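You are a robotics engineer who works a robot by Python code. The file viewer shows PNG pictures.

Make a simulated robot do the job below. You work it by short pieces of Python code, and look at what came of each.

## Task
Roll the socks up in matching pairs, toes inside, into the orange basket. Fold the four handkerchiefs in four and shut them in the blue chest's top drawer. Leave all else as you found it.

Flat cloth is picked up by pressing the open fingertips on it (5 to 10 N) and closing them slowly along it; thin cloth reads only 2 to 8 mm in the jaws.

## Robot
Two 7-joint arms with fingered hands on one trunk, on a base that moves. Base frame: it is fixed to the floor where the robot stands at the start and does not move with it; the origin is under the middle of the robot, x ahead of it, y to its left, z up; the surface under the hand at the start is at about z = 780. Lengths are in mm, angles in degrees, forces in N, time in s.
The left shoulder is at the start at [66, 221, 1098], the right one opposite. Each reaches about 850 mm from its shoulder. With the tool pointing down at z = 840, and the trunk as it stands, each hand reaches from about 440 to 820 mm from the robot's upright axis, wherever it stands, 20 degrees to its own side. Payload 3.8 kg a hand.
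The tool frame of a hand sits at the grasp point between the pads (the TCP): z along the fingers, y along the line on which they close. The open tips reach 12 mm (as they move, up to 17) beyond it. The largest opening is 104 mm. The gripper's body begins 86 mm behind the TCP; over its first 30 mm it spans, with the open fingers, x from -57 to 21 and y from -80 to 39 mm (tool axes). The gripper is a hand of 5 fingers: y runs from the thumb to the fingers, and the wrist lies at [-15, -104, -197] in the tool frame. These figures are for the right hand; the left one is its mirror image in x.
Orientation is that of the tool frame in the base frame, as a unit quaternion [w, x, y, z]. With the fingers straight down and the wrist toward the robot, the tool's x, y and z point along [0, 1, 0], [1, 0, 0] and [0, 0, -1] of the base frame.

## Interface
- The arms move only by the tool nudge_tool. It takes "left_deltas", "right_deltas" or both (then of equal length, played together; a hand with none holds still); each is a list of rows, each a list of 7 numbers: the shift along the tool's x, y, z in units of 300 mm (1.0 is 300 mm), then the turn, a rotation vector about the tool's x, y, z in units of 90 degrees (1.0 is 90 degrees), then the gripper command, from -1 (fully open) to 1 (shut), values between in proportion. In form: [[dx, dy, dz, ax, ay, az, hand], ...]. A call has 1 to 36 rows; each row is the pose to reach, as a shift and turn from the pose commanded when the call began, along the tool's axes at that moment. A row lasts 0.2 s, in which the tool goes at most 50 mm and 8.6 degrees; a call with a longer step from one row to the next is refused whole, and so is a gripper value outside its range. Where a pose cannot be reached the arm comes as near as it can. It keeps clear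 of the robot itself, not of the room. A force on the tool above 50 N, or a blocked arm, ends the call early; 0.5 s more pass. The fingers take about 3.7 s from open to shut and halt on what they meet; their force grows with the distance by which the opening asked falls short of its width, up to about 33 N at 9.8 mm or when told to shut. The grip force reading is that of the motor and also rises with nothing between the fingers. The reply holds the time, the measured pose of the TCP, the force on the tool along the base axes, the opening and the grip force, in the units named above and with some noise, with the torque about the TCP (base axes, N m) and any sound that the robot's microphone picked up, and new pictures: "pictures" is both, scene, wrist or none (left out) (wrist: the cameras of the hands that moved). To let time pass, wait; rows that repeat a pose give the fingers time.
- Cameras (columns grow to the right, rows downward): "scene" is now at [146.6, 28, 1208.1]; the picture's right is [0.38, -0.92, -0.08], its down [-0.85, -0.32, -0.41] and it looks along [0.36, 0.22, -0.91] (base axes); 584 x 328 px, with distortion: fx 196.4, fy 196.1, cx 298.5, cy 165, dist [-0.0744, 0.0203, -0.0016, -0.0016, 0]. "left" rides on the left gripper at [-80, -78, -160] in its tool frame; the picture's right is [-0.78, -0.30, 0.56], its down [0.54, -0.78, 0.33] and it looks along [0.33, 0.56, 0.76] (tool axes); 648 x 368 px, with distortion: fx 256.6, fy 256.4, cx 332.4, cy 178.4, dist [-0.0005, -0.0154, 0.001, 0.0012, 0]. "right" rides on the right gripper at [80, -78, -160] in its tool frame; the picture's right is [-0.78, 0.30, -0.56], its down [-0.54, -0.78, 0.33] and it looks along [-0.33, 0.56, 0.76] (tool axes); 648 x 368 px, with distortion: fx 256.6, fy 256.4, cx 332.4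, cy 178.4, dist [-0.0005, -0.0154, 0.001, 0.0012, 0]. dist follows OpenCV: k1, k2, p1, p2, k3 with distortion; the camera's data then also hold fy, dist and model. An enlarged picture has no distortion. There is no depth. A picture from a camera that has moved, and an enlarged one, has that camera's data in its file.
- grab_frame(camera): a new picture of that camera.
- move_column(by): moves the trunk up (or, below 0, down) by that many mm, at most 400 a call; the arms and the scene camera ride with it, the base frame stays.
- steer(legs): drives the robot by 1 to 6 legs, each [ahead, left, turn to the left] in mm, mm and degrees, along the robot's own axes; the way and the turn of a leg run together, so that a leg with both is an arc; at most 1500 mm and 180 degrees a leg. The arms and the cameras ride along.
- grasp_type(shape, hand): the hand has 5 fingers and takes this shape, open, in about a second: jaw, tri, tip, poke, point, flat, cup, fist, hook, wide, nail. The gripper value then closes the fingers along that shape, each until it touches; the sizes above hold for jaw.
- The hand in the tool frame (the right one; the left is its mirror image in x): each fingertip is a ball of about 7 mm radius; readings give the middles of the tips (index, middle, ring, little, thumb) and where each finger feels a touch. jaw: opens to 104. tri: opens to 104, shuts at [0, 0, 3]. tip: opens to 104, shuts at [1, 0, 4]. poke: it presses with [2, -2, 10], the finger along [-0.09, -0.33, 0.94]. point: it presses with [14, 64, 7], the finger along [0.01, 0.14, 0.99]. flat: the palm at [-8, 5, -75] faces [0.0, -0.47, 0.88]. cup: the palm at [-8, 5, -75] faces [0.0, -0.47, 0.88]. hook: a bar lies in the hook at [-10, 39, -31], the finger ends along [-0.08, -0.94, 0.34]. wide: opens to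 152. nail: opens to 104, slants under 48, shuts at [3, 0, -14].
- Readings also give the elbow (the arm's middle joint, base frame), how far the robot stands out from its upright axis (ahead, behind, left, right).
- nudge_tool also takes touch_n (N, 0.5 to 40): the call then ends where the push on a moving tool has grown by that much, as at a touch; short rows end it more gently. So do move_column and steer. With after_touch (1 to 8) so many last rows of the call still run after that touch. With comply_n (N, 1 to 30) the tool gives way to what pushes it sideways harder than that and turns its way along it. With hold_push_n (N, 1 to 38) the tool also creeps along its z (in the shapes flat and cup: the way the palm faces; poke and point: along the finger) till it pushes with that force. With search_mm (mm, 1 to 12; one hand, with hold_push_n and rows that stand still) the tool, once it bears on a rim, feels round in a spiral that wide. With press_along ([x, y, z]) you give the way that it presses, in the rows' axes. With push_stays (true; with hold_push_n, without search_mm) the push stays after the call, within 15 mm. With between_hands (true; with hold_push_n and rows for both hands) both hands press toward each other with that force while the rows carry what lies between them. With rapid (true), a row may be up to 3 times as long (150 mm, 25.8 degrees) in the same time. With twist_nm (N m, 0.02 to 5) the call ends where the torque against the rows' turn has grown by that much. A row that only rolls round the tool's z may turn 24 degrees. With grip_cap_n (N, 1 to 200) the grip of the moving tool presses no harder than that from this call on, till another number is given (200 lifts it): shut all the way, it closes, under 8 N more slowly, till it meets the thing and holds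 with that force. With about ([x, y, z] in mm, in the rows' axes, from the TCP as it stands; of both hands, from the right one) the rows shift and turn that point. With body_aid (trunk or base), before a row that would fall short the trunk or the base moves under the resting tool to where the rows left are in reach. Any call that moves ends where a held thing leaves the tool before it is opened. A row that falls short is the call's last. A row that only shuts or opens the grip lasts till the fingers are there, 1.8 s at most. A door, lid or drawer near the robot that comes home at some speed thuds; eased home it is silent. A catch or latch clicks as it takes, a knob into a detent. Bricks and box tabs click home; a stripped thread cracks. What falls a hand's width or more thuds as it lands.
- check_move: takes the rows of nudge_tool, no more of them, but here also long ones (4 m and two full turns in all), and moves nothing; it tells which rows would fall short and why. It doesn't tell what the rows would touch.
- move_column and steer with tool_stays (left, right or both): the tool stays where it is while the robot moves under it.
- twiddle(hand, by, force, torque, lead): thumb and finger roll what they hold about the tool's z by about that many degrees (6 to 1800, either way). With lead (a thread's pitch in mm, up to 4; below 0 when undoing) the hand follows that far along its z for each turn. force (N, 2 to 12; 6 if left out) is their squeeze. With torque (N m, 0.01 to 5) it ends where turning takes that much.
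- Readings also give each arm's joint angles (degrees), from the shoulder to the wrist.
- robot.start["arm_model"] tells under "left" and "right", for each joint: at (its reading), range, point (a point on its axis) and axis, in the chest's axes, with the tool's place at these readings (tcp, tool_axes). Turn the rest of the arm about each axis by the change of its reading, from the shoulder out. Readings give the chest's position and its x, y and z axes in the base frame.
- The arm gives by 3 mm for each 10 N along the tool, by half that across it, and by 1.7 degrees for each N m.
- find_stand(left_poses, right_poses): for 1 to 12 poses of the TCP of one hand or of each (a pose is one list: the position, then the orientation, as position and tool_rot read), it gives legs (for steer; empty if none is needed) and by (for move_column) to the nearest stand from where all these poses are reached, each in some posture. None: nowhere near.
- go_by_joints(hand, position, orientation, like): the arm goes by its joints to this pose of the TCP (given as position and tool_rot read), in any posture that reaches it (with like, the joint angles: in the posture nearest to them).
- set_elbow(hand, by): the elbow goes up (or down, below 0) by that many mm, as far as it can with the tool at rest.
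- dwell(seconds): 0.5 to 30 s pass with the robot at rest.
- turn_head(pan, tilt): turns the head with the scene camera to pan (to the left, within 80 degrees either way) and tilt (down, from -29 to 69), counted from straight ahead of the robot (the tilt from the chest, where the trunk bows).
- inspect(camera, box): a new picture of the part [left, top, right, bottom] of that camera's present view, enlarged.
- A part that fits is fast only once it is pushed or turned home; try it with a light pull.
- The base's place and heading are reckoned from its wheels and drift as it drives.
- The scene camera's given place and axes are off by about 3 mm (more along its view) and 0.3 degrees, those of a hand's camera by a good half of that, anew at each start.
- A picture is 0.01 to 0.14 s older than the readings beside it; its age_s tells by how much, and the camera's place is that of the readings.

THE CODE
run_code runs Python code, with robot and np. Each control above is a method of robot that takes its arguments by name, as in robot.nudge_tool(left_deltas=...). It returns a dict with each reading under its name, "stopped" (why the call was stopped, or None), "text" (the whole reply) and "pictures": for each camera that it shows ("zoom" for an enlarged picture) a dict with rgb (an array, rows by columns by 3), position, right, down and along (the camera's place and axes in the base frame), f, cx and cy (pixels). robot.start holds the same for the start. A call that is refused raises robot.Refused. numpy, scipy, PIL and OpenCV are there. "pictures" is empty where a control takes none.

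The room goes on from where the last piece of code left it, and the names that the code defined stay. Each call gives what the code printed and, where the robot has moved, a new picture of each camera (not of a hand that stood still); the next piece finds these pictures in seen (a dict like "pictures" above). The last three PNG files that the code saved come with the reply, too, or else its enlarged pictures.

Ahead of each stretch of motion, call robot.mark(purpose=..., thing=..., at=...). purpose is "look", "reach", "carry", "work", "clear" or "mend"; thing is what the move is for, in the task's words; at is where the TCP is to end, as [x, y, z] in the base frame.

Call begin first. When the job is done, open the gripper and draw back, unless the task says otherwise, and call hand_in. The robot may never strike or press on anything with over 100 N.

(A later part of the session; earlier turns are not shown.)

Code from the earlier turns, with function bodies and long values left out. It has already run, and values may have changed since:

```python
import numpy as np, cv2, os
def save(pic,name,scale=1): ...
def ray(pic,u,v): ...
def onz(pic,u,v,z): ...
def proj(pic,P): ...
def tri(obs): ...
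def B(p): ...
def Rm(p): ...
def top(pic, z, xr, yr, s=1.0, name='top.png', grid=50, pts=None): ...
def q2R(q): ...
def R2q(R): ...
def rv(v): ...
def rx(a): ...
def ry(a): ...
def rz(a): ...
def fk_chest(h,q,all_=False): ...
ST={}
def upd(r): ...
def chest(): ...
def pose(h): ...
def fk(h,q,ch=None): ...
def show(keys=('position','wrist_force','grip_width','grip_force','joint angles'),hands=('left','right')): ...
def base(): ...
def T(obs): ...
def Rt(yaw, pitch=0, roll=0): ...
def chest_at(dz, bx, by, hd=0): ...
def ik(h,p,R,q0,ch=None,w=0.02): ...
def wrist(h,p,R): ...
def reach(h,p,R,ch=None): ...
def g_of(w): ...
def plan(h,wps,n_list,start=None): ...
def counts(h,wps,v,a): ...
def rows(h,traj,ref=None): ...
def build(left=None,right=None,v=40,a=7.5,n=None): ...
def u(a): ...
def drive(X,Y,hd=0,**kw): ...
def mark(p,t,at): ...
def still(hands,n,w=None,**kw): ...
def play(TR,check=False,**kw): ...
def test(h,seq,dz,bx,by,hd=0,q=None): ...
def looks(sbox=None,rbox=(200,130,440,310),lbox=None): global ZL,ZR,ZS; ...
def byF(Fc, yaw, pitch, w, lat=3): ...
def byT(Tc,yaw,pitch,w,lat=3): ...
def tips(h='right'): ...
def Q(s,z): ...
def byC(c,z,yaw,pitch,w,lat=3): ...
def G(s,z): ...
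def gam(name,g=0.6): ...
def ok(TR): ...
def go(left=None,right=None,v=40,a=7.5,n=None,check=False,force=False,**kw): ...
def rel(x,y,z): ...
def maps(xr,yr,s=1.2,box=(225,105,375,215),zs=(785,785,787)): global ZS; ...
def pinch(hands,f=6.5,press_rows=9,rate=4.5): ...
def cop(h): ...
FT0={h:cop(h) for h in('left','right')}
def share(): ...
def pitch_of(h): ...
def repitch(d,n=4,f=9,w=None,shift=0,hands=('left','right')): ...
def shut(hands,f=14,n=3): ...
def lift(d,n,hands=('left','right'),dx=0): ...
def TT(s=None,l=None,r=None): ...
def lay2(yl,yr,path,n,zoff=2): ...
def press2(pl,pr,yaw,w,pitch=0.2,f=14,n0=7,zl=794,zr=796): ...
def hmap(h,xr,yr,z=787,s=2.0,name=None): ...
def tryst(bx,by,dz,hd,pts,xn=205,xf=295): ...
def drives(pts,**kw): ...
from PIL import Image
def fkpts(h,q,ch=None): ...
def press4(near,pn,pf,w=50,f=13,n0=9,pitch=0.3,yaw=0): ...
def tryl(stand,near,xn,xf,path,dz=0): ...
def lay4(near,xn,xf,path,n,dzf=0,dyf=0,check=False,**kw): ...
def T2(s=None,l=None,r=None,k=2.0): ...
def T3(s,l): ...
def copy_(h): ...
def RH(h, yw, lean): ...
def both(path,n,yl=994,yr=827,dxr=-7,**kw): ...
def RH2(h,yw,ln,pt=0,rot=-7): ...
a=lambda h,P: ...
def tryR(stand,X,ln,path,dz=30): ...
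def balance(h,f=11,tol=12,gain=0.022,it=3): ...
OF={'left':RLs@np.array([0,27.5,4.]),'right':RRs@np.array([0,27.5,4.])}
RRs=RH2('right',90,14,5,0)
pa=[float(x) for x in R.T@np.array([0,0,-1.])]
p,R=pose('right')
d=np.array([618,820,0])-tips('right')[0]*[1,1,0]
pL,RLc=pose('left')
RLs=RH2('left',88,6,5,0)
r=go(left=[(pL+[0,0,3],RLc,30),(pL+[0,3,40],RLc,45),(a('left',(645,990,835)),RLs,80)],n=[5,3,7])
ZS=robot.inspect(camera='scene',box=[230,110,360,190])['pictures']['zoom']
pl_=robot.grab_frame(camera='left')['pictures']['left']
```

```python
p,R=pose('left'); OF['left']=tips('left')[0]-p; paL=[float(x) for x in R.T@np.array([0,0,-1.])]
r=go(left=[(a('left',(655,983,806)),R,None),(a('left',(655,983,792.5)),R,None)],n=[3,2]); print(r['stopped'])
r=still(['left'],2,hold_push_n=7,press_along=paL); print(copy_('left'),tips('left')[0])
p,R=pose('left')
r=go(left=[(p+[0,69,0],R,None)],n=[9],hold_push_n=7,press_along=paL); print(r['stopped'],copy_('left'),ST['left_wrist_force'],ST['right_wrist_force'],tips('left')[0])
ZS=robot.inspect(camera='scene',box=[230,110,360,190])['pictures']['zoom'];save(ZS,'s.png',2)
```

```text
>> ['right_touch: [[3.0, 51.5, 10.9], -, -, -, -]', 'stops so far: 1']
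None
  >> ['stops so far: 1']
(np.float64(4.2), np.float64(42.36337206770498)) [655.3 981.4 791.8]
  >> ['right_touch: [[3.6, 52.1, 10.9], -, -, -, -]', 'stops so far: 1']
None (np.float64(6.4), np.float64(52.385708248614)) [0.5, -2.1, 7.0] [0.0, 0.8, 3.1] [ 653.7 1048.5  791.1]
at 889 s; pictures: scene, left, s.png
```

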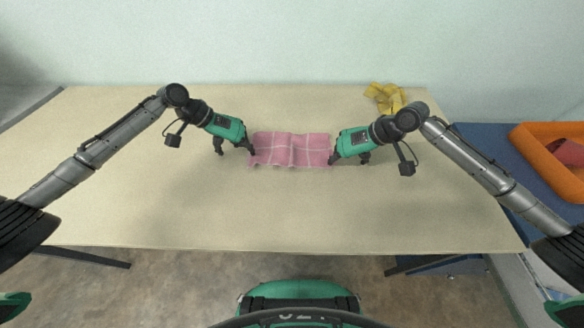

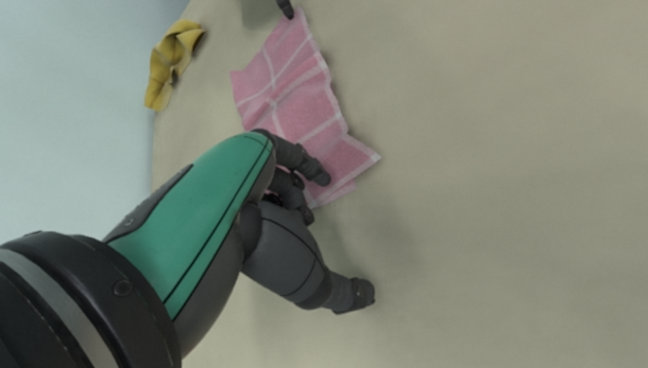

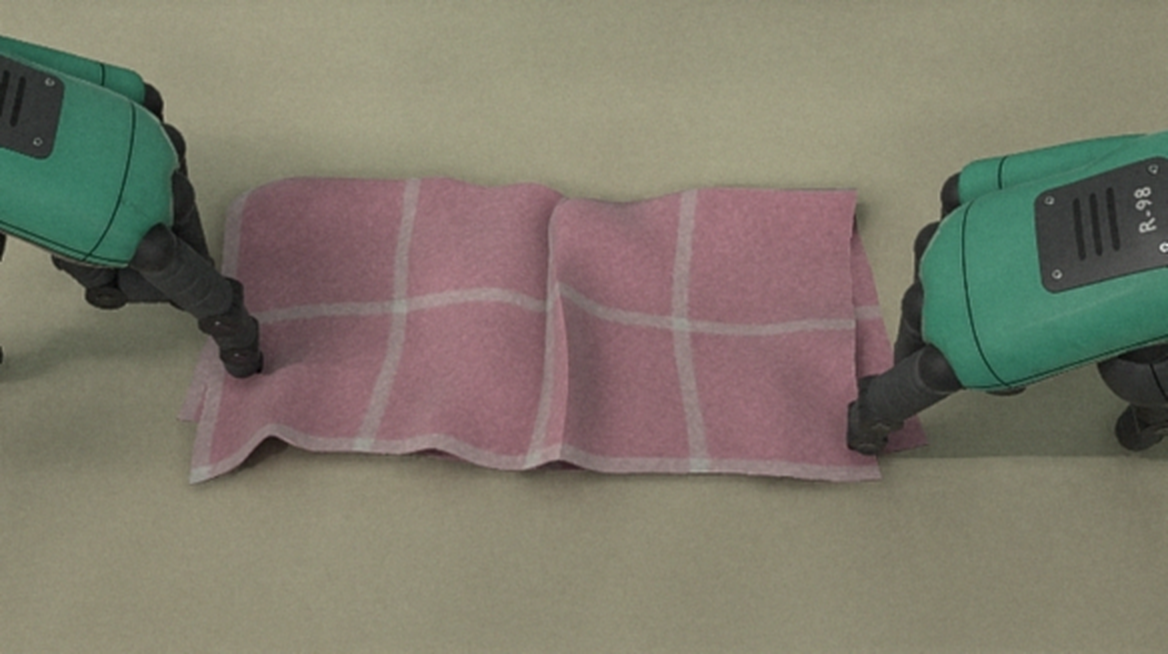

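```python
p,R=pose('right')
r=go(right=[(p+[0,-1,0.7],R,None),(p+[3,-25,0.7],R,None)],n=[1,5]); print(r['stopped'],copy_('right'),tips('right')[0])
ZS=robot.inspect(camera='scene',box=[230,110,360,190])['pictures']['zoom'];save(ZS,'s.png',2)
top(ZS,784,(570,780),(760,1100),3,'a.png',20)
```

```text
>> ['stops so far: 1']
None (np.float64(0.6), np.float64(129.30160406627502)) [619.7 795.4 791.7]
at 891 s; pictures: scene, right, s.png, a.png
```

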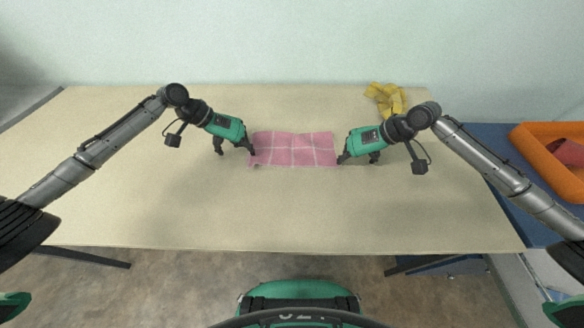

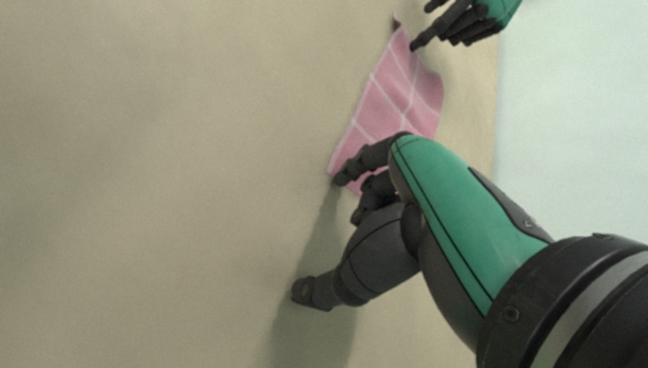

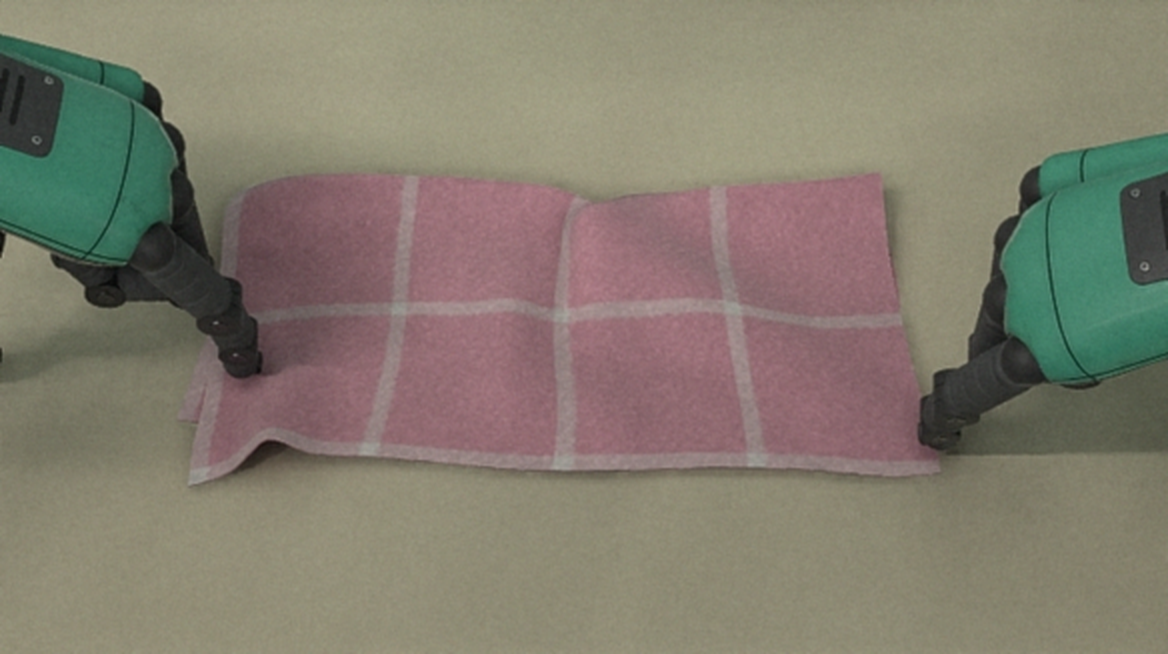

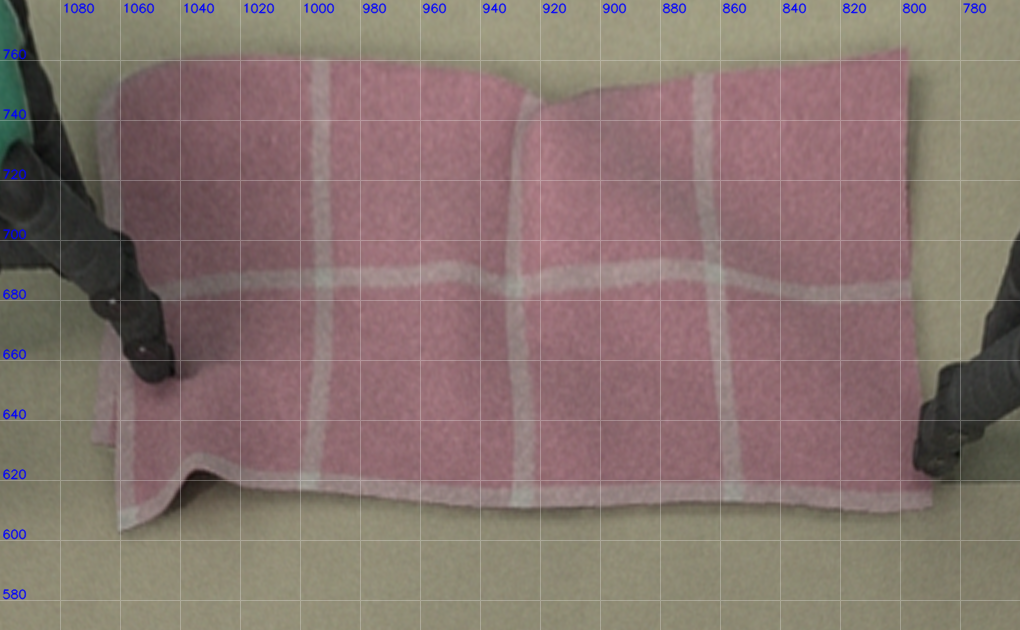

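```python
mark('reach','pink handkerchief middle',(683,1045,797))
RLs=RH2('left',90,3,2.5,0);RRs=RH2('right',90,3,2.5,0)
OF={'left':RLs@np.array([0,58,3.]),'right':RRs@np.array([0,58,3.])}
pL,RLc=pose('left');pR,RRc=pose('right')
r=go(left=[(pL+[0,0,20],RLc,85),(a('left',(682,985,815)),RLs,104)],right=[(pR+[0,0,20],RRc,85),(a('right',(682,880,817)),RRs,104)],n=[2,6]); print(r['stopped']); show()
for h in('left','right'): FT0[h]=cop(h); print(tips(h))
pl_=robot.grab_frame(camera='left')['pictures']['left'];pr_=robot.grab_frame(camera='right')['pictures']['right']
Image.fromarray(np.hstack([top(pl_,784,(590,770),(840,1020),3.5,None,20,pts=tips('left')[[0]]),top(pr_,786.5,(590,770),(840,1020),3.5,None,20,pts=tips('right')[[0]])])).save('a.png')
```

```text
>> ['stops so far: 1']
None
t 892.6 stopped None base [138.2 905.1   0.4] chest [ 150.3  904.1 1136.1] tilt 9.2 travel [-210.0, 246.0]
left [ 681.4 1044.3  816.1] z [0.05, 0.05, -1.0] y [-0.0, -1.0, -0.05] F [-0.1 -0.3  1.2] w 104.0 gf 0.1 q [60.4, 36.4, -49.5, 80.7, 85.6, -78.5, -61.5]
right [682.4 822.7 821.7] z [0.05, -0.05, -1.0] y [0.0, 1.0, -0.04] F [0.3 1.1 0.7] w 93.7 gf 0.0 q [57.8, 28.3, -44.6, 81.4, 77.0, -80.9, -55.9]
[[ 681.8  986.5  810.6]
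 [ 688.3 1045.9  863.6]
 [ 703.7 1048.4  873.7]
 [ 715.3 1049.3  879.4]
 [ 682.1 1102.5  817.1]]
[[682.9 880.7 817.6]
 [687.5 820.7 868.7]
 [704.3 818.9 878.3]
 [714.9 816.8 885.5]
 [682.4 762.4 822.6]]
at 893 s; pictures: scene, right, left, a.png
```

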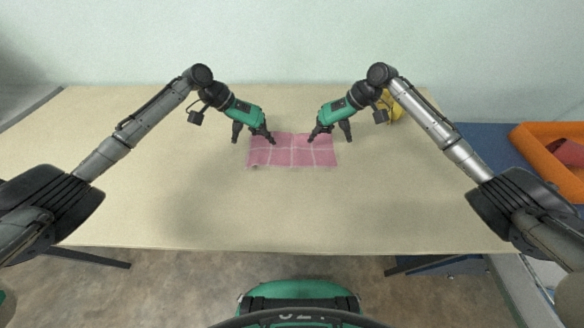

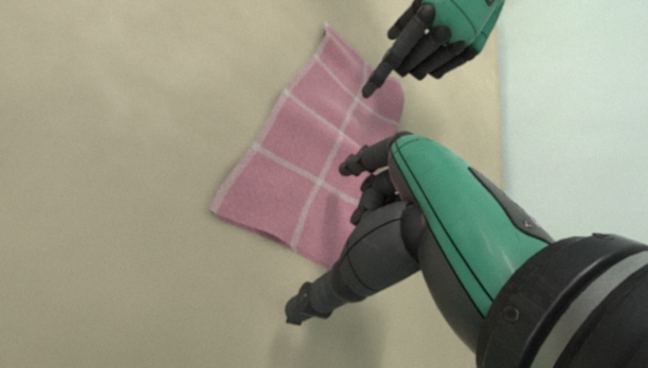

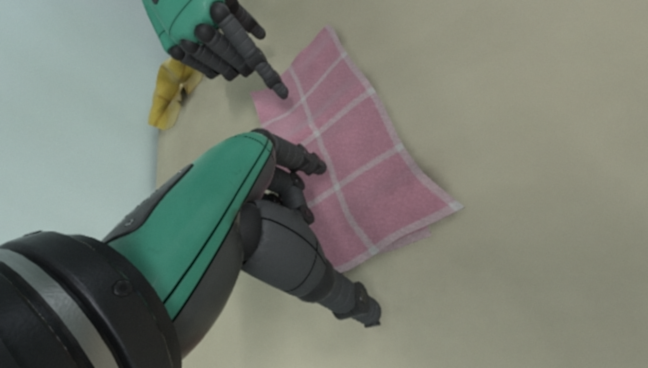

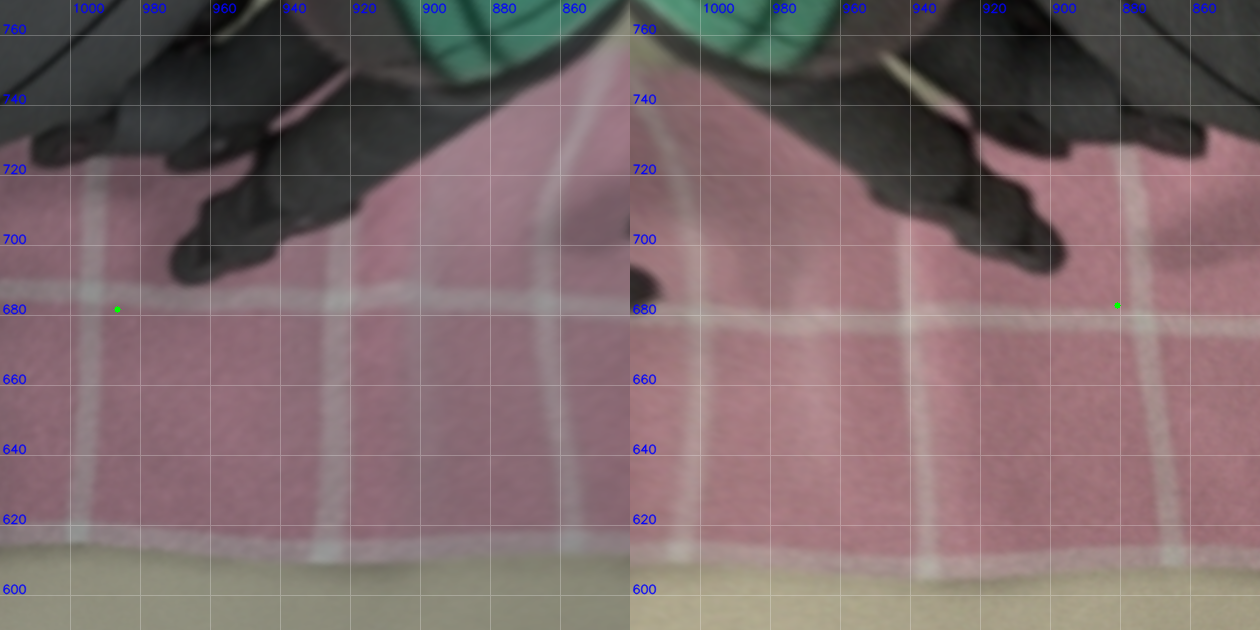

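```python
for h in('left','right'): OF[h]=tips(h)[0]-pose(h)[0]
RLc=pose('left')[1];RRc=pose('right')[1]
r=go(left=[(a('left',(683,984,792.5)),RLc,None)],right=[(a('right',(680,891,794)),RRc,None)],n=[3]); print(r['stopped'])
r=still(['left','right'],3,hold_push_n=7); print(copy_('left'),copy_('right'),tips('left')[[0,4]],tips('right')[[0,4]])
mark('work','pink handkerchief',(683,1012,797))
pL,RLc=pose('left');pR,RRc=pose('right')
r=go(left=[(pL+[0,-32,0],RLc,None)],right=[(pR+[0,32,0],RRc,None)],n=[8],hold_push_n=7); print(r['stopped'],copy_('left'),copy_('right'),tips('left')[0],tips('right')[0])
ZS=robot.inspect(camera='scene',box=[240,115,350,185])['pictures']['zoom'];save(ZS,'s.png',2)
looks(rbox=(220,40,440,280),lbox=(260,40,520,280))
```

```text
>> ['stops so far: 1']
None
  >> ['stops so far: 1']
(np.float64(3.5999999999999996), np.float64(65.86023386084955)) (np.float64(5.3999999999999995), np.float64(71.42667115790772)) [[ 682.8  982.8  790.9]
 [ 683.1 1100.   796. ]] [[680.1 892.3 790.5]
 [680.2 772.9 795.2]]
  >> ['stops so far: 1']
None (np.float64(6.5), np.float64(57.83348852822576)) (np.float64(7.8999999999999995), np.float64(56.827042335746185)) [682.4 953.7 790.2] [680.9 912.2 790.4]
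at 900 s; pictures: scene, right, left, s.png, r.png, l.png
```

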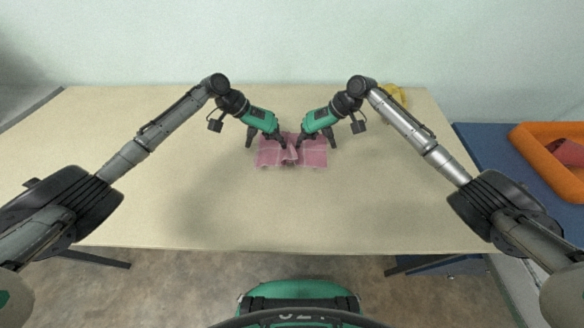

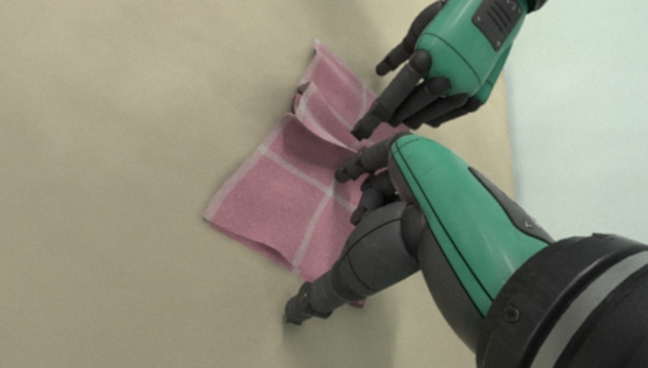

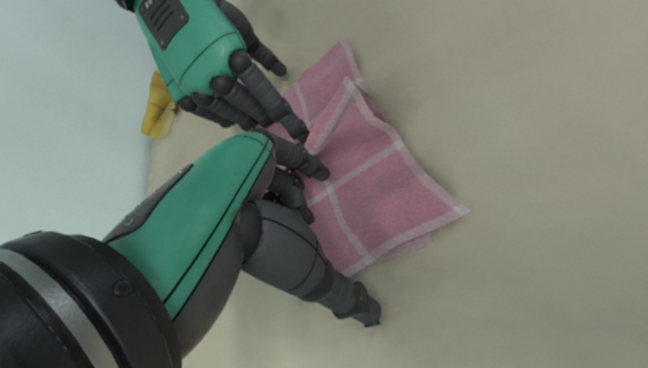

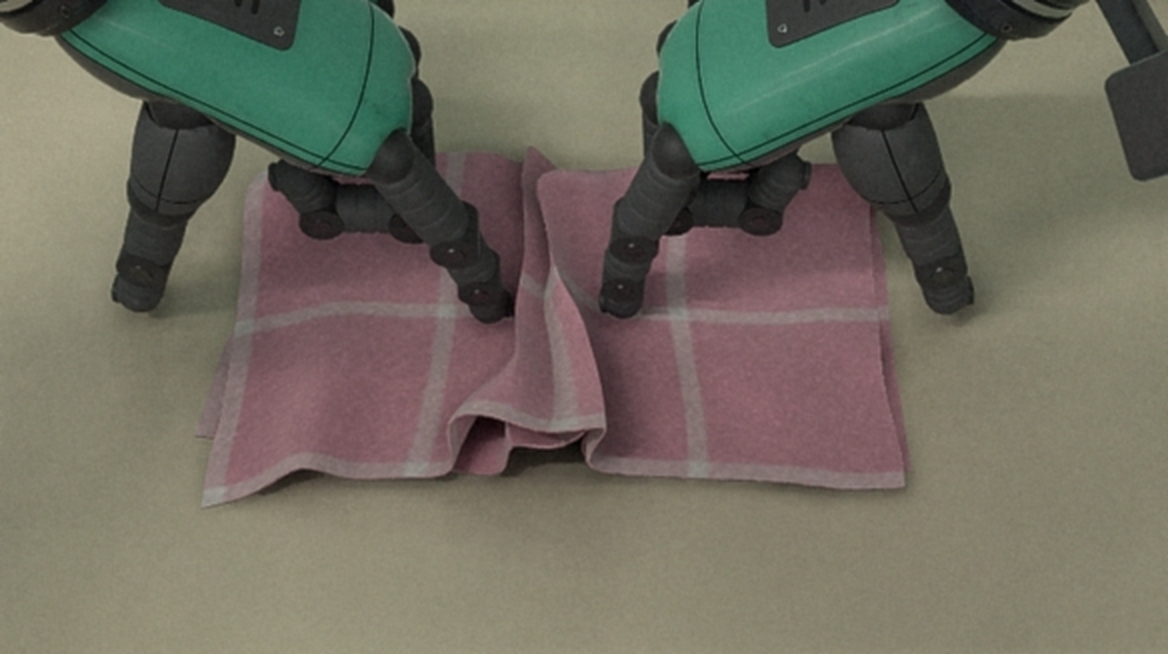

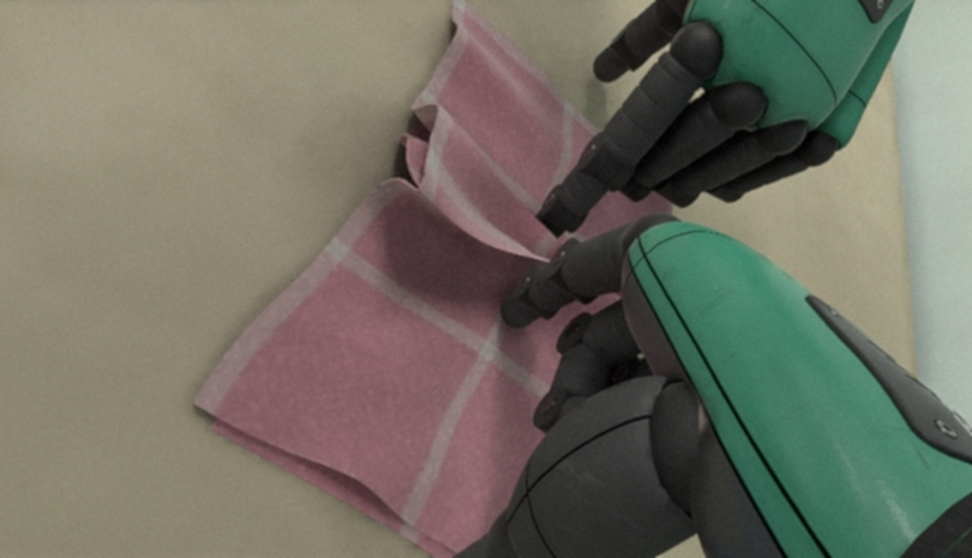

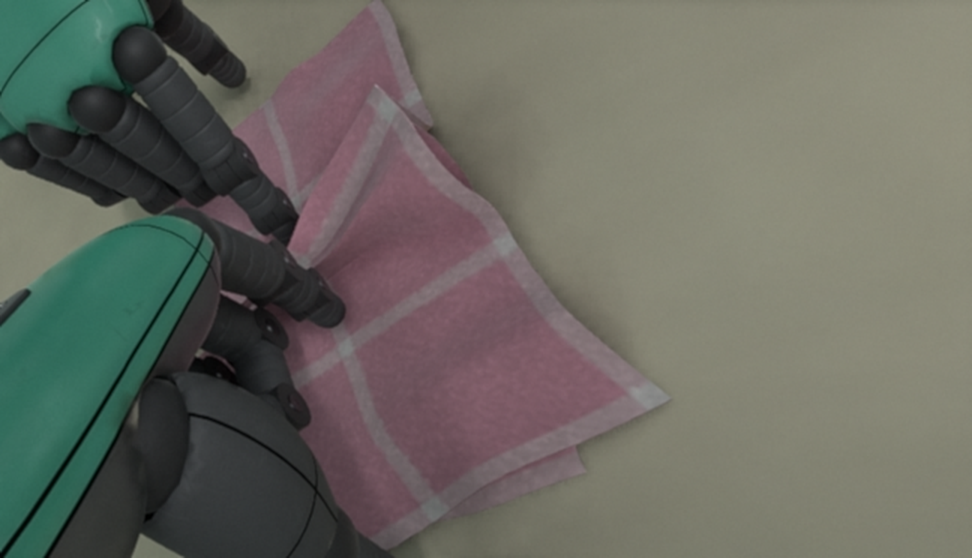

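```python
pL,RLc=pose('left');pR,RRc=pose('right')
r=go(left=[(pL+[0,-6,0],RLc,None)],right=[(pR+[0,9,0],RRc,None)],n=[3],hold_push_n=7); print(r['stopped'],tips('left')[0],tips('right')[0])
pL,RLc=pose('left');pR,RRc=pose('right')
R4=ry(-22)@Rt(90,0)
r=go(left=[(pL+[0,4,42],RLc,None),((650,1085,875),Rt(-65,0),60),((625,1095,885),Rt(-50,0),45)],right=[(pR+[0,-6,42],RRc,90),((672,900,850),ry(-15)@Rt(90,1),60),((676,936,838),R4,48)],n=[3,4,4]); print(r['stopped']); show()
FT0['right']=cop('right'); print(tips('right')[[0,4]])
ZS=robot.inspect(camera='scene',box=[240,115,350,185])['pictures']['zoom'];save(ZS,'s.png',2)
looks(rbox=(200,110,420,340))
pr_=robot.grab_frame(camera='right')['pictures']['right']
top(pr_,786.5,(590,770),(840,1040),4,'a.png',20,pts=tips('right')[[0,4]])
```

```text
>> ['stops so far: 1']
None [682.9 958.4 790. ] [679.7 921.9 790.7]
  >> ['stops so far: 1']
None
t 906.2 stopped None base [138.2 905.1   0.4] chest [ 149.9  904.1 1136.5] tilt 9.2 travel [-210.0, 246.0]
left [ 625.9 1094.8  881.4] z [-0.0, 0.01, -1.0] y [0.64, -0.77, -0.01] F [ 0.  -0.5  0.9] w 43.9 gf 0.0 q [47.7, 59.1, -38.1, 113.5, 75.5, -67.5, -10.5]
right [675.8 936.6 833.4] z [0.37, -0.02, -0.93] y [-0.0, 1.0, -0.02] F [0.1 0.9 0.3] w 46.8 gf 0.1 q [54.4, 22.0, -51.1, 94.6, 56.7, -66.5, -45.9]
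[[678.1 966.  829.6]
 [677.1 905.1 831. ]]
at 906 s; pictures: scene, right, left, s.png, r.png, a.png
```

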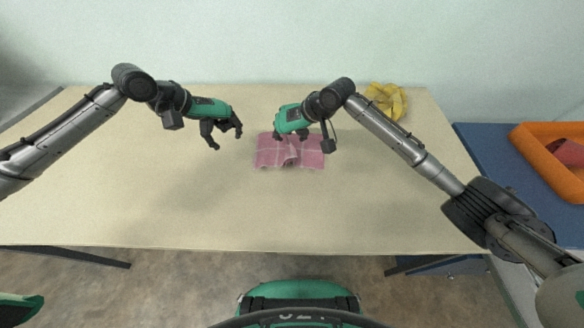

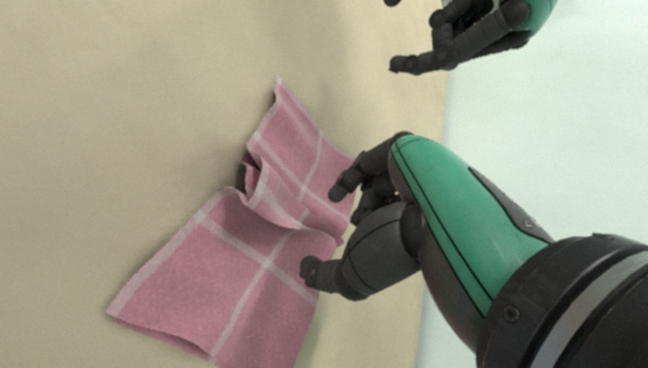

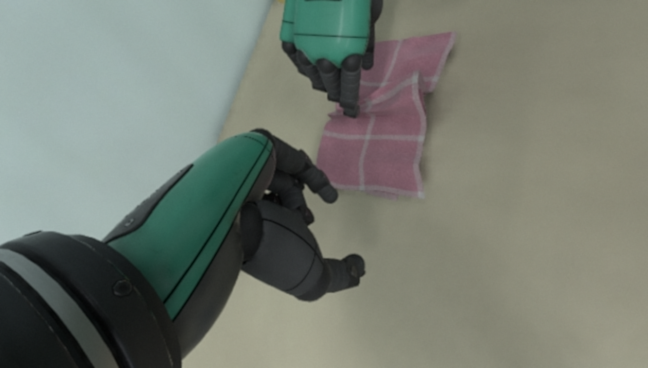

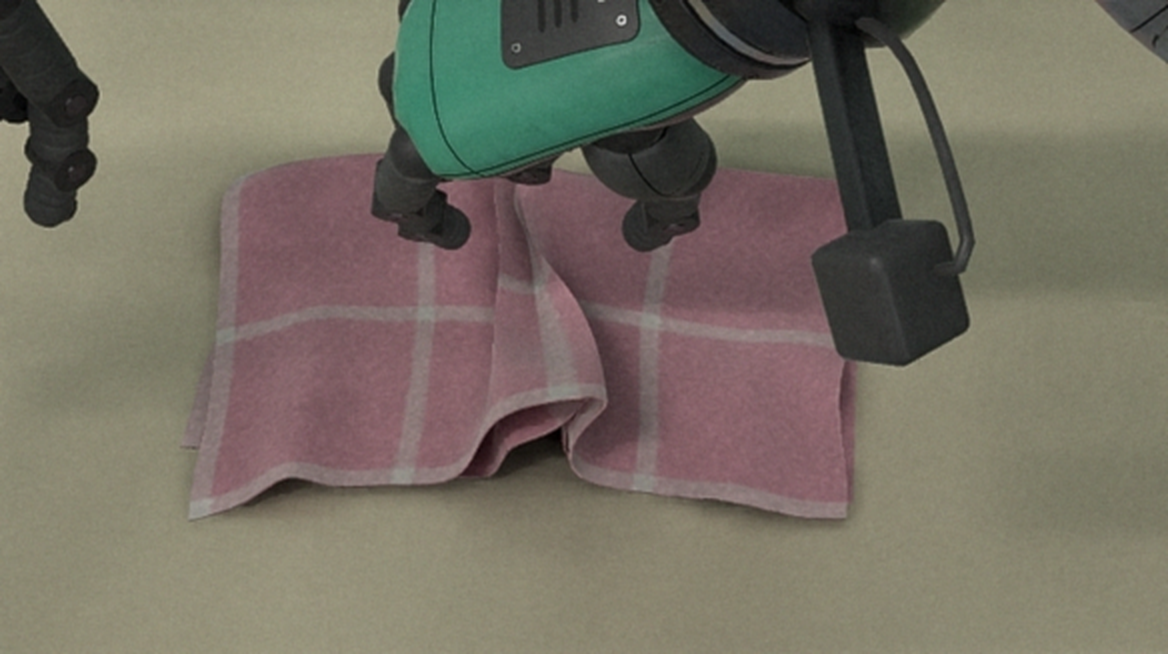

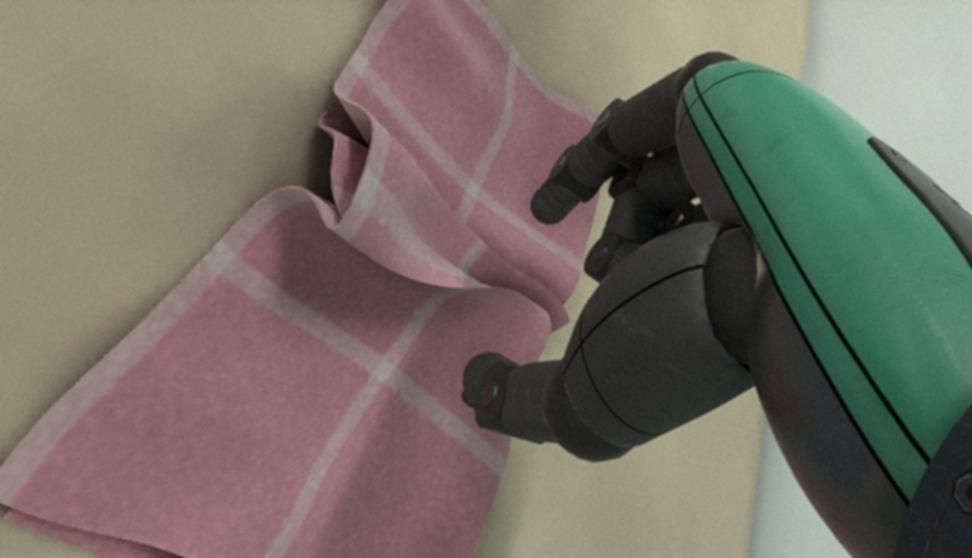

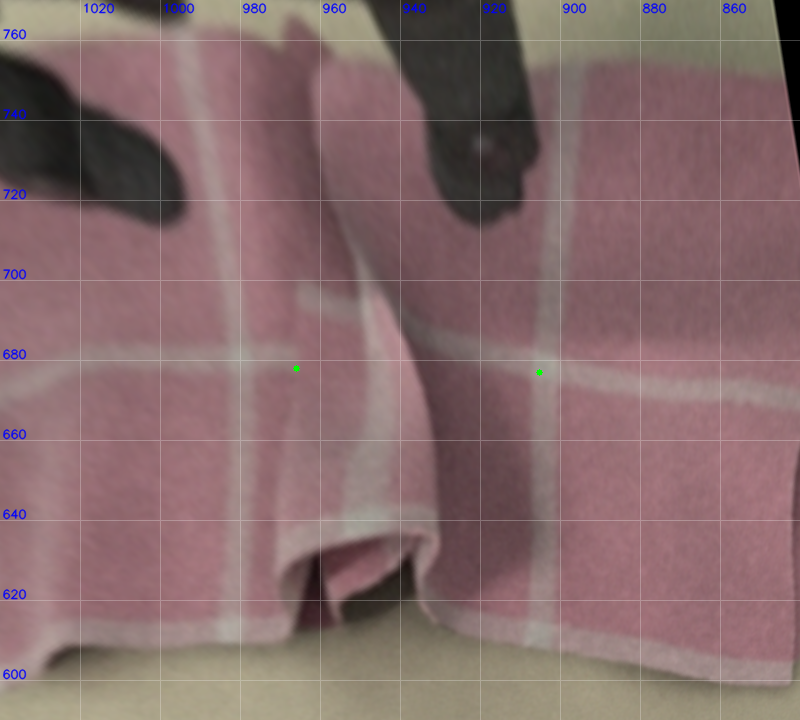

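```python
mark('work','pink handkerchief',(680,946,797))
r=go(right=[((679,946,818),R4,42),((679,946,798.5),R4,42)],n=[2,3]); print(r['stopped'],copy_('right'))
p,R=pose('right'); pa=[float(x) for x in R.T@np.array([0,0,-1.])]
r=still(['right'],4,hold_push_n=14,press_along=pa); print(r['stopped'],copy_('right'),ST['right_grip_width'],tips('right')[[0,4]])
looks(rbox=(220,130,420,320))
```

```text
>> ['stops so far: 1']
None (np.float64(0.2), np.float64(-9.453421986701986))
  >> ['right_touch: [[2.9, 30.1, 12.2], -, -, -, [2.3, -33.6, 12.2]]', 'stops so far: 1']
None (np.float64(14.0), np.float64(-25.967769185930667)) 44.7 [[680.  975.5 793.9]
 [680.1 915.9 793.8]]
at 909 s; pictures: scene, right, r.png
```

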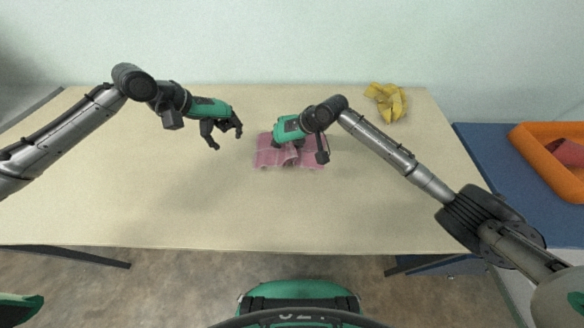

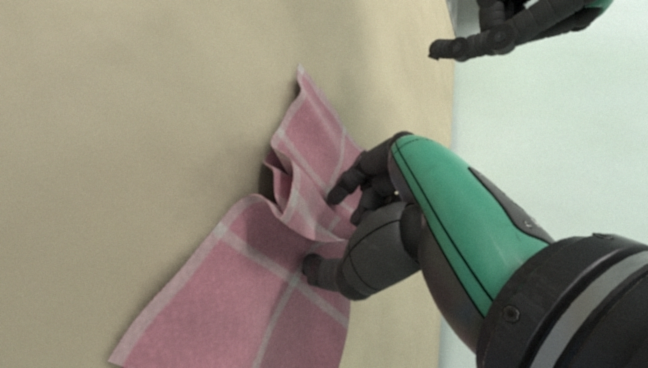

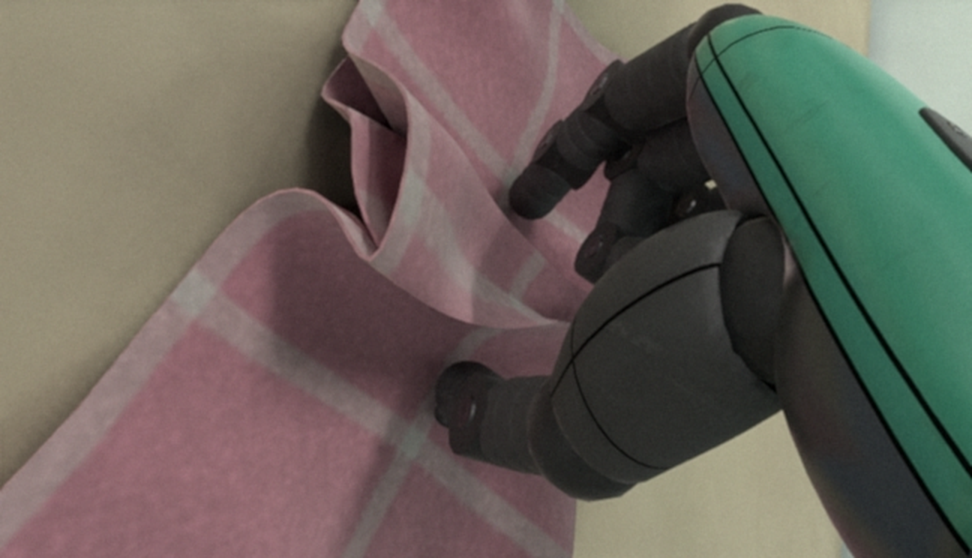

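```python
p,R=pose('right'); R2=R@rx(0.22)
r=go(right=[(p,R2,None)],n=[2],hold_push_n=14,press_along=pa,force=True); print(copy_('right'))
p,R=pose('right')
r=play({'right':[(p,R,1.0)]*3},hold_push_n=14,press_along=pa,grip_cap_n=20); print(r['stopped'],ST['right_grip_width'],ST['right_grip_force'],tips('right')[[0,4]])
p,R=pose('right')
r=go(right=[(p+[0,0,70],R4,0)],n=[6]); print(r['stopped']); show(hands=['right'])
ZS=robot.inspect(camera='scene',box=[240,115,350,185])['pictures']['zoom'];save(ZS,'s.png',2)
looks(rbox=(160,100,420,368),lbox=(280,0,520,220))
```

```text
>> ['right_touch: [[3.1, 22.0, 10.2], -, -, -, [1.5, -25.3, 12.3]]', 'stops so far: 1']
(np.float64(12.2), np.float64(6.494374513099835))
  >> ['right_touch: [[4.5, 9.1, 10.5], -, -, -, -]', 'stops so far: 1']
None 16.7 20.2 [[677.8 957.5 793.9]
 [679.4 941.3 795.8]]
  >> ['stops so far: 1']
None
t 912.7 stopped None base [138.2 905.1   0.5] chest [ 149.8  904.2 1136.5] tilt 9.2 travel [-210.0, 246.0]
right [679.2 946.1 856.1] z [0.36, -0.01, -0.93] y [0.0, 1.0, -0.01] F [ 0.4  1.1 -0.1] w 11.8 gf 8.9 q [56.9, 20.0, -50.4, 94.0, 57.4, -69.1, -44.5]
at 913 s; pictures: scene, right, s.png, r.png, l.png
```

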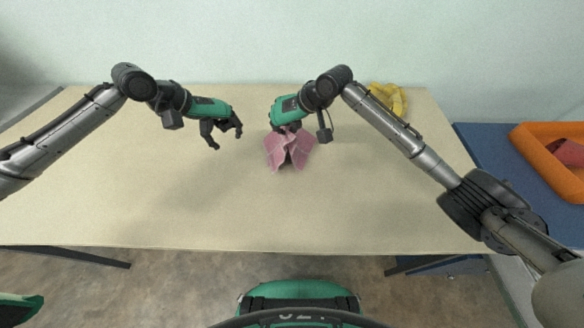

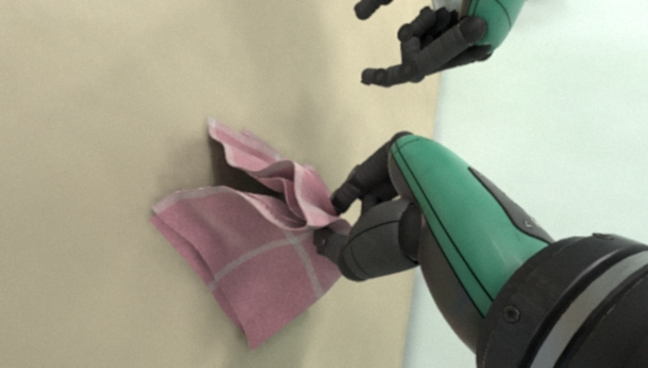

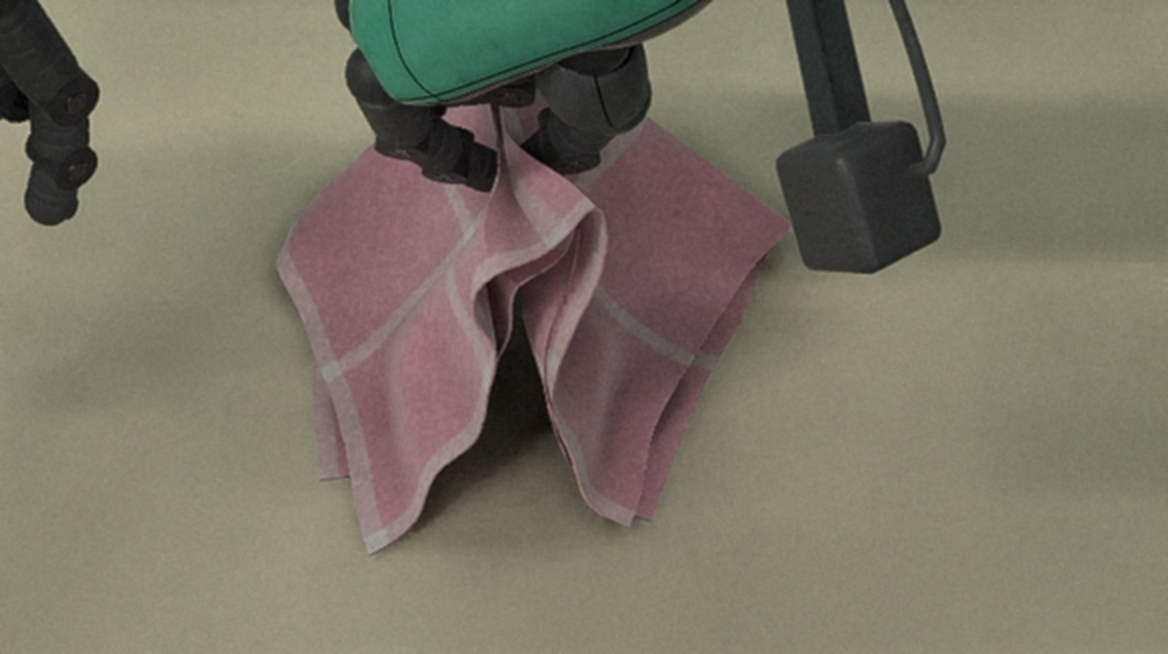

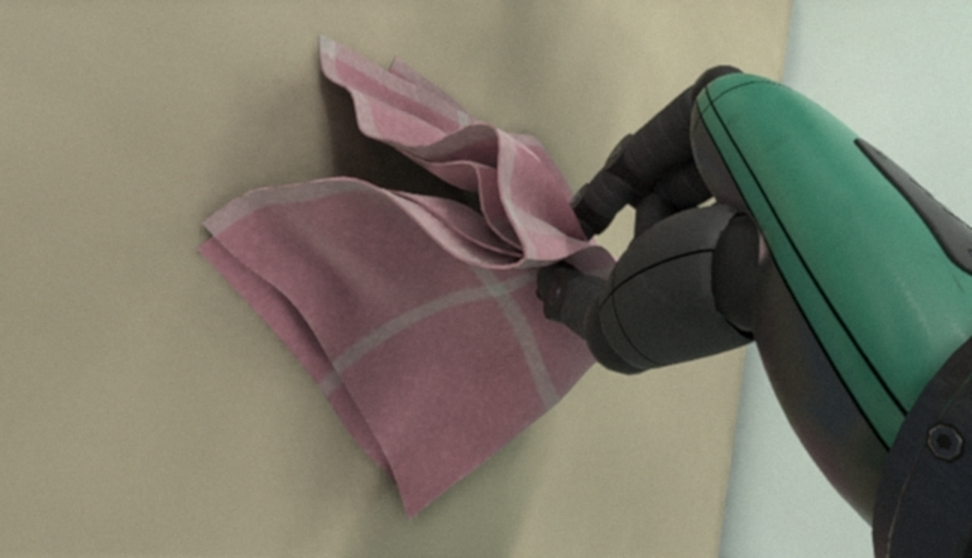

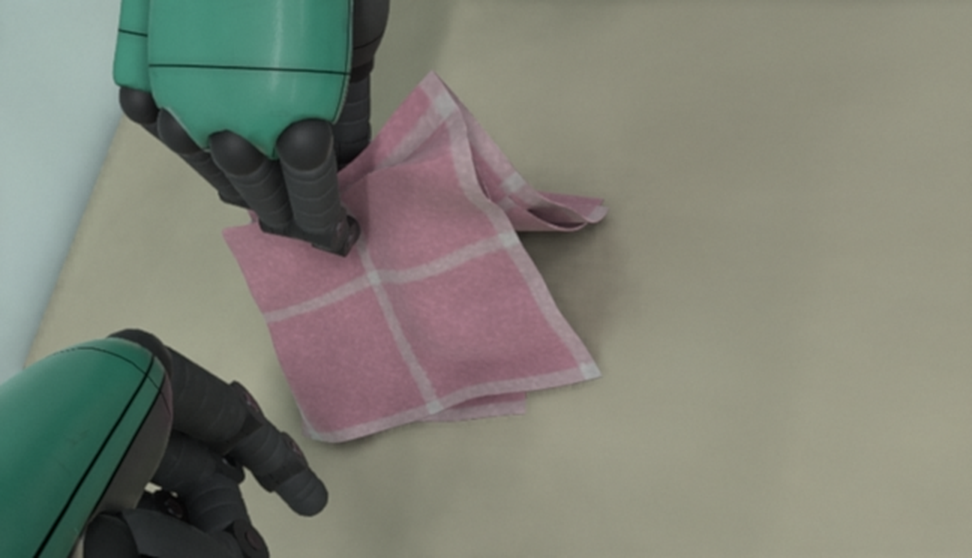

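```python
mark('carry','pink handkerchief',(640,900,925))
r=go(right=[((672,940,905),R4,0),((640,900,925),R4,0)],n=[4,4]); print(r['stopped']); show(hands=['right']); print(tips('right')[[0,4]])
ZS=robot.inspect(camera='scene',box=[250,100,360,185])['pictures']['zoom'];save(ZS,'s.png',2)
ZR=robot.inspect(camera='right',box=[160,130,420,368])['pictures']['zoom'];save(ZR,'r.png',2)
ZL=robot.inspect(camera='left',box=[250,0,520,200])['pictures']['zoom'];save(ZL,'l.png',2)
```

```text
>> ['stops so far: 1']
None
t 914.8 stopped None base [138.2 905.1   0.5] chest [ 149.6  903.8 1136.5] tilt 9.2 travel [-210.0, 246.0]
right [640.1 900.8 925.6] z [0.38, 0.0, -0.93] y [-0.0, 1.0, 0.0] F [0.4 0.9 0.2] w 11.8 gf 9.0 q [56.9, 29.1, -44.0, 109.9, 62.9, -77.1, -39.0]
[[639.8 908.5 924.4]
 [640.7 892.3 924.5]]
at 916 s; pictures: scene, right, s.png, r.png, l.png
```

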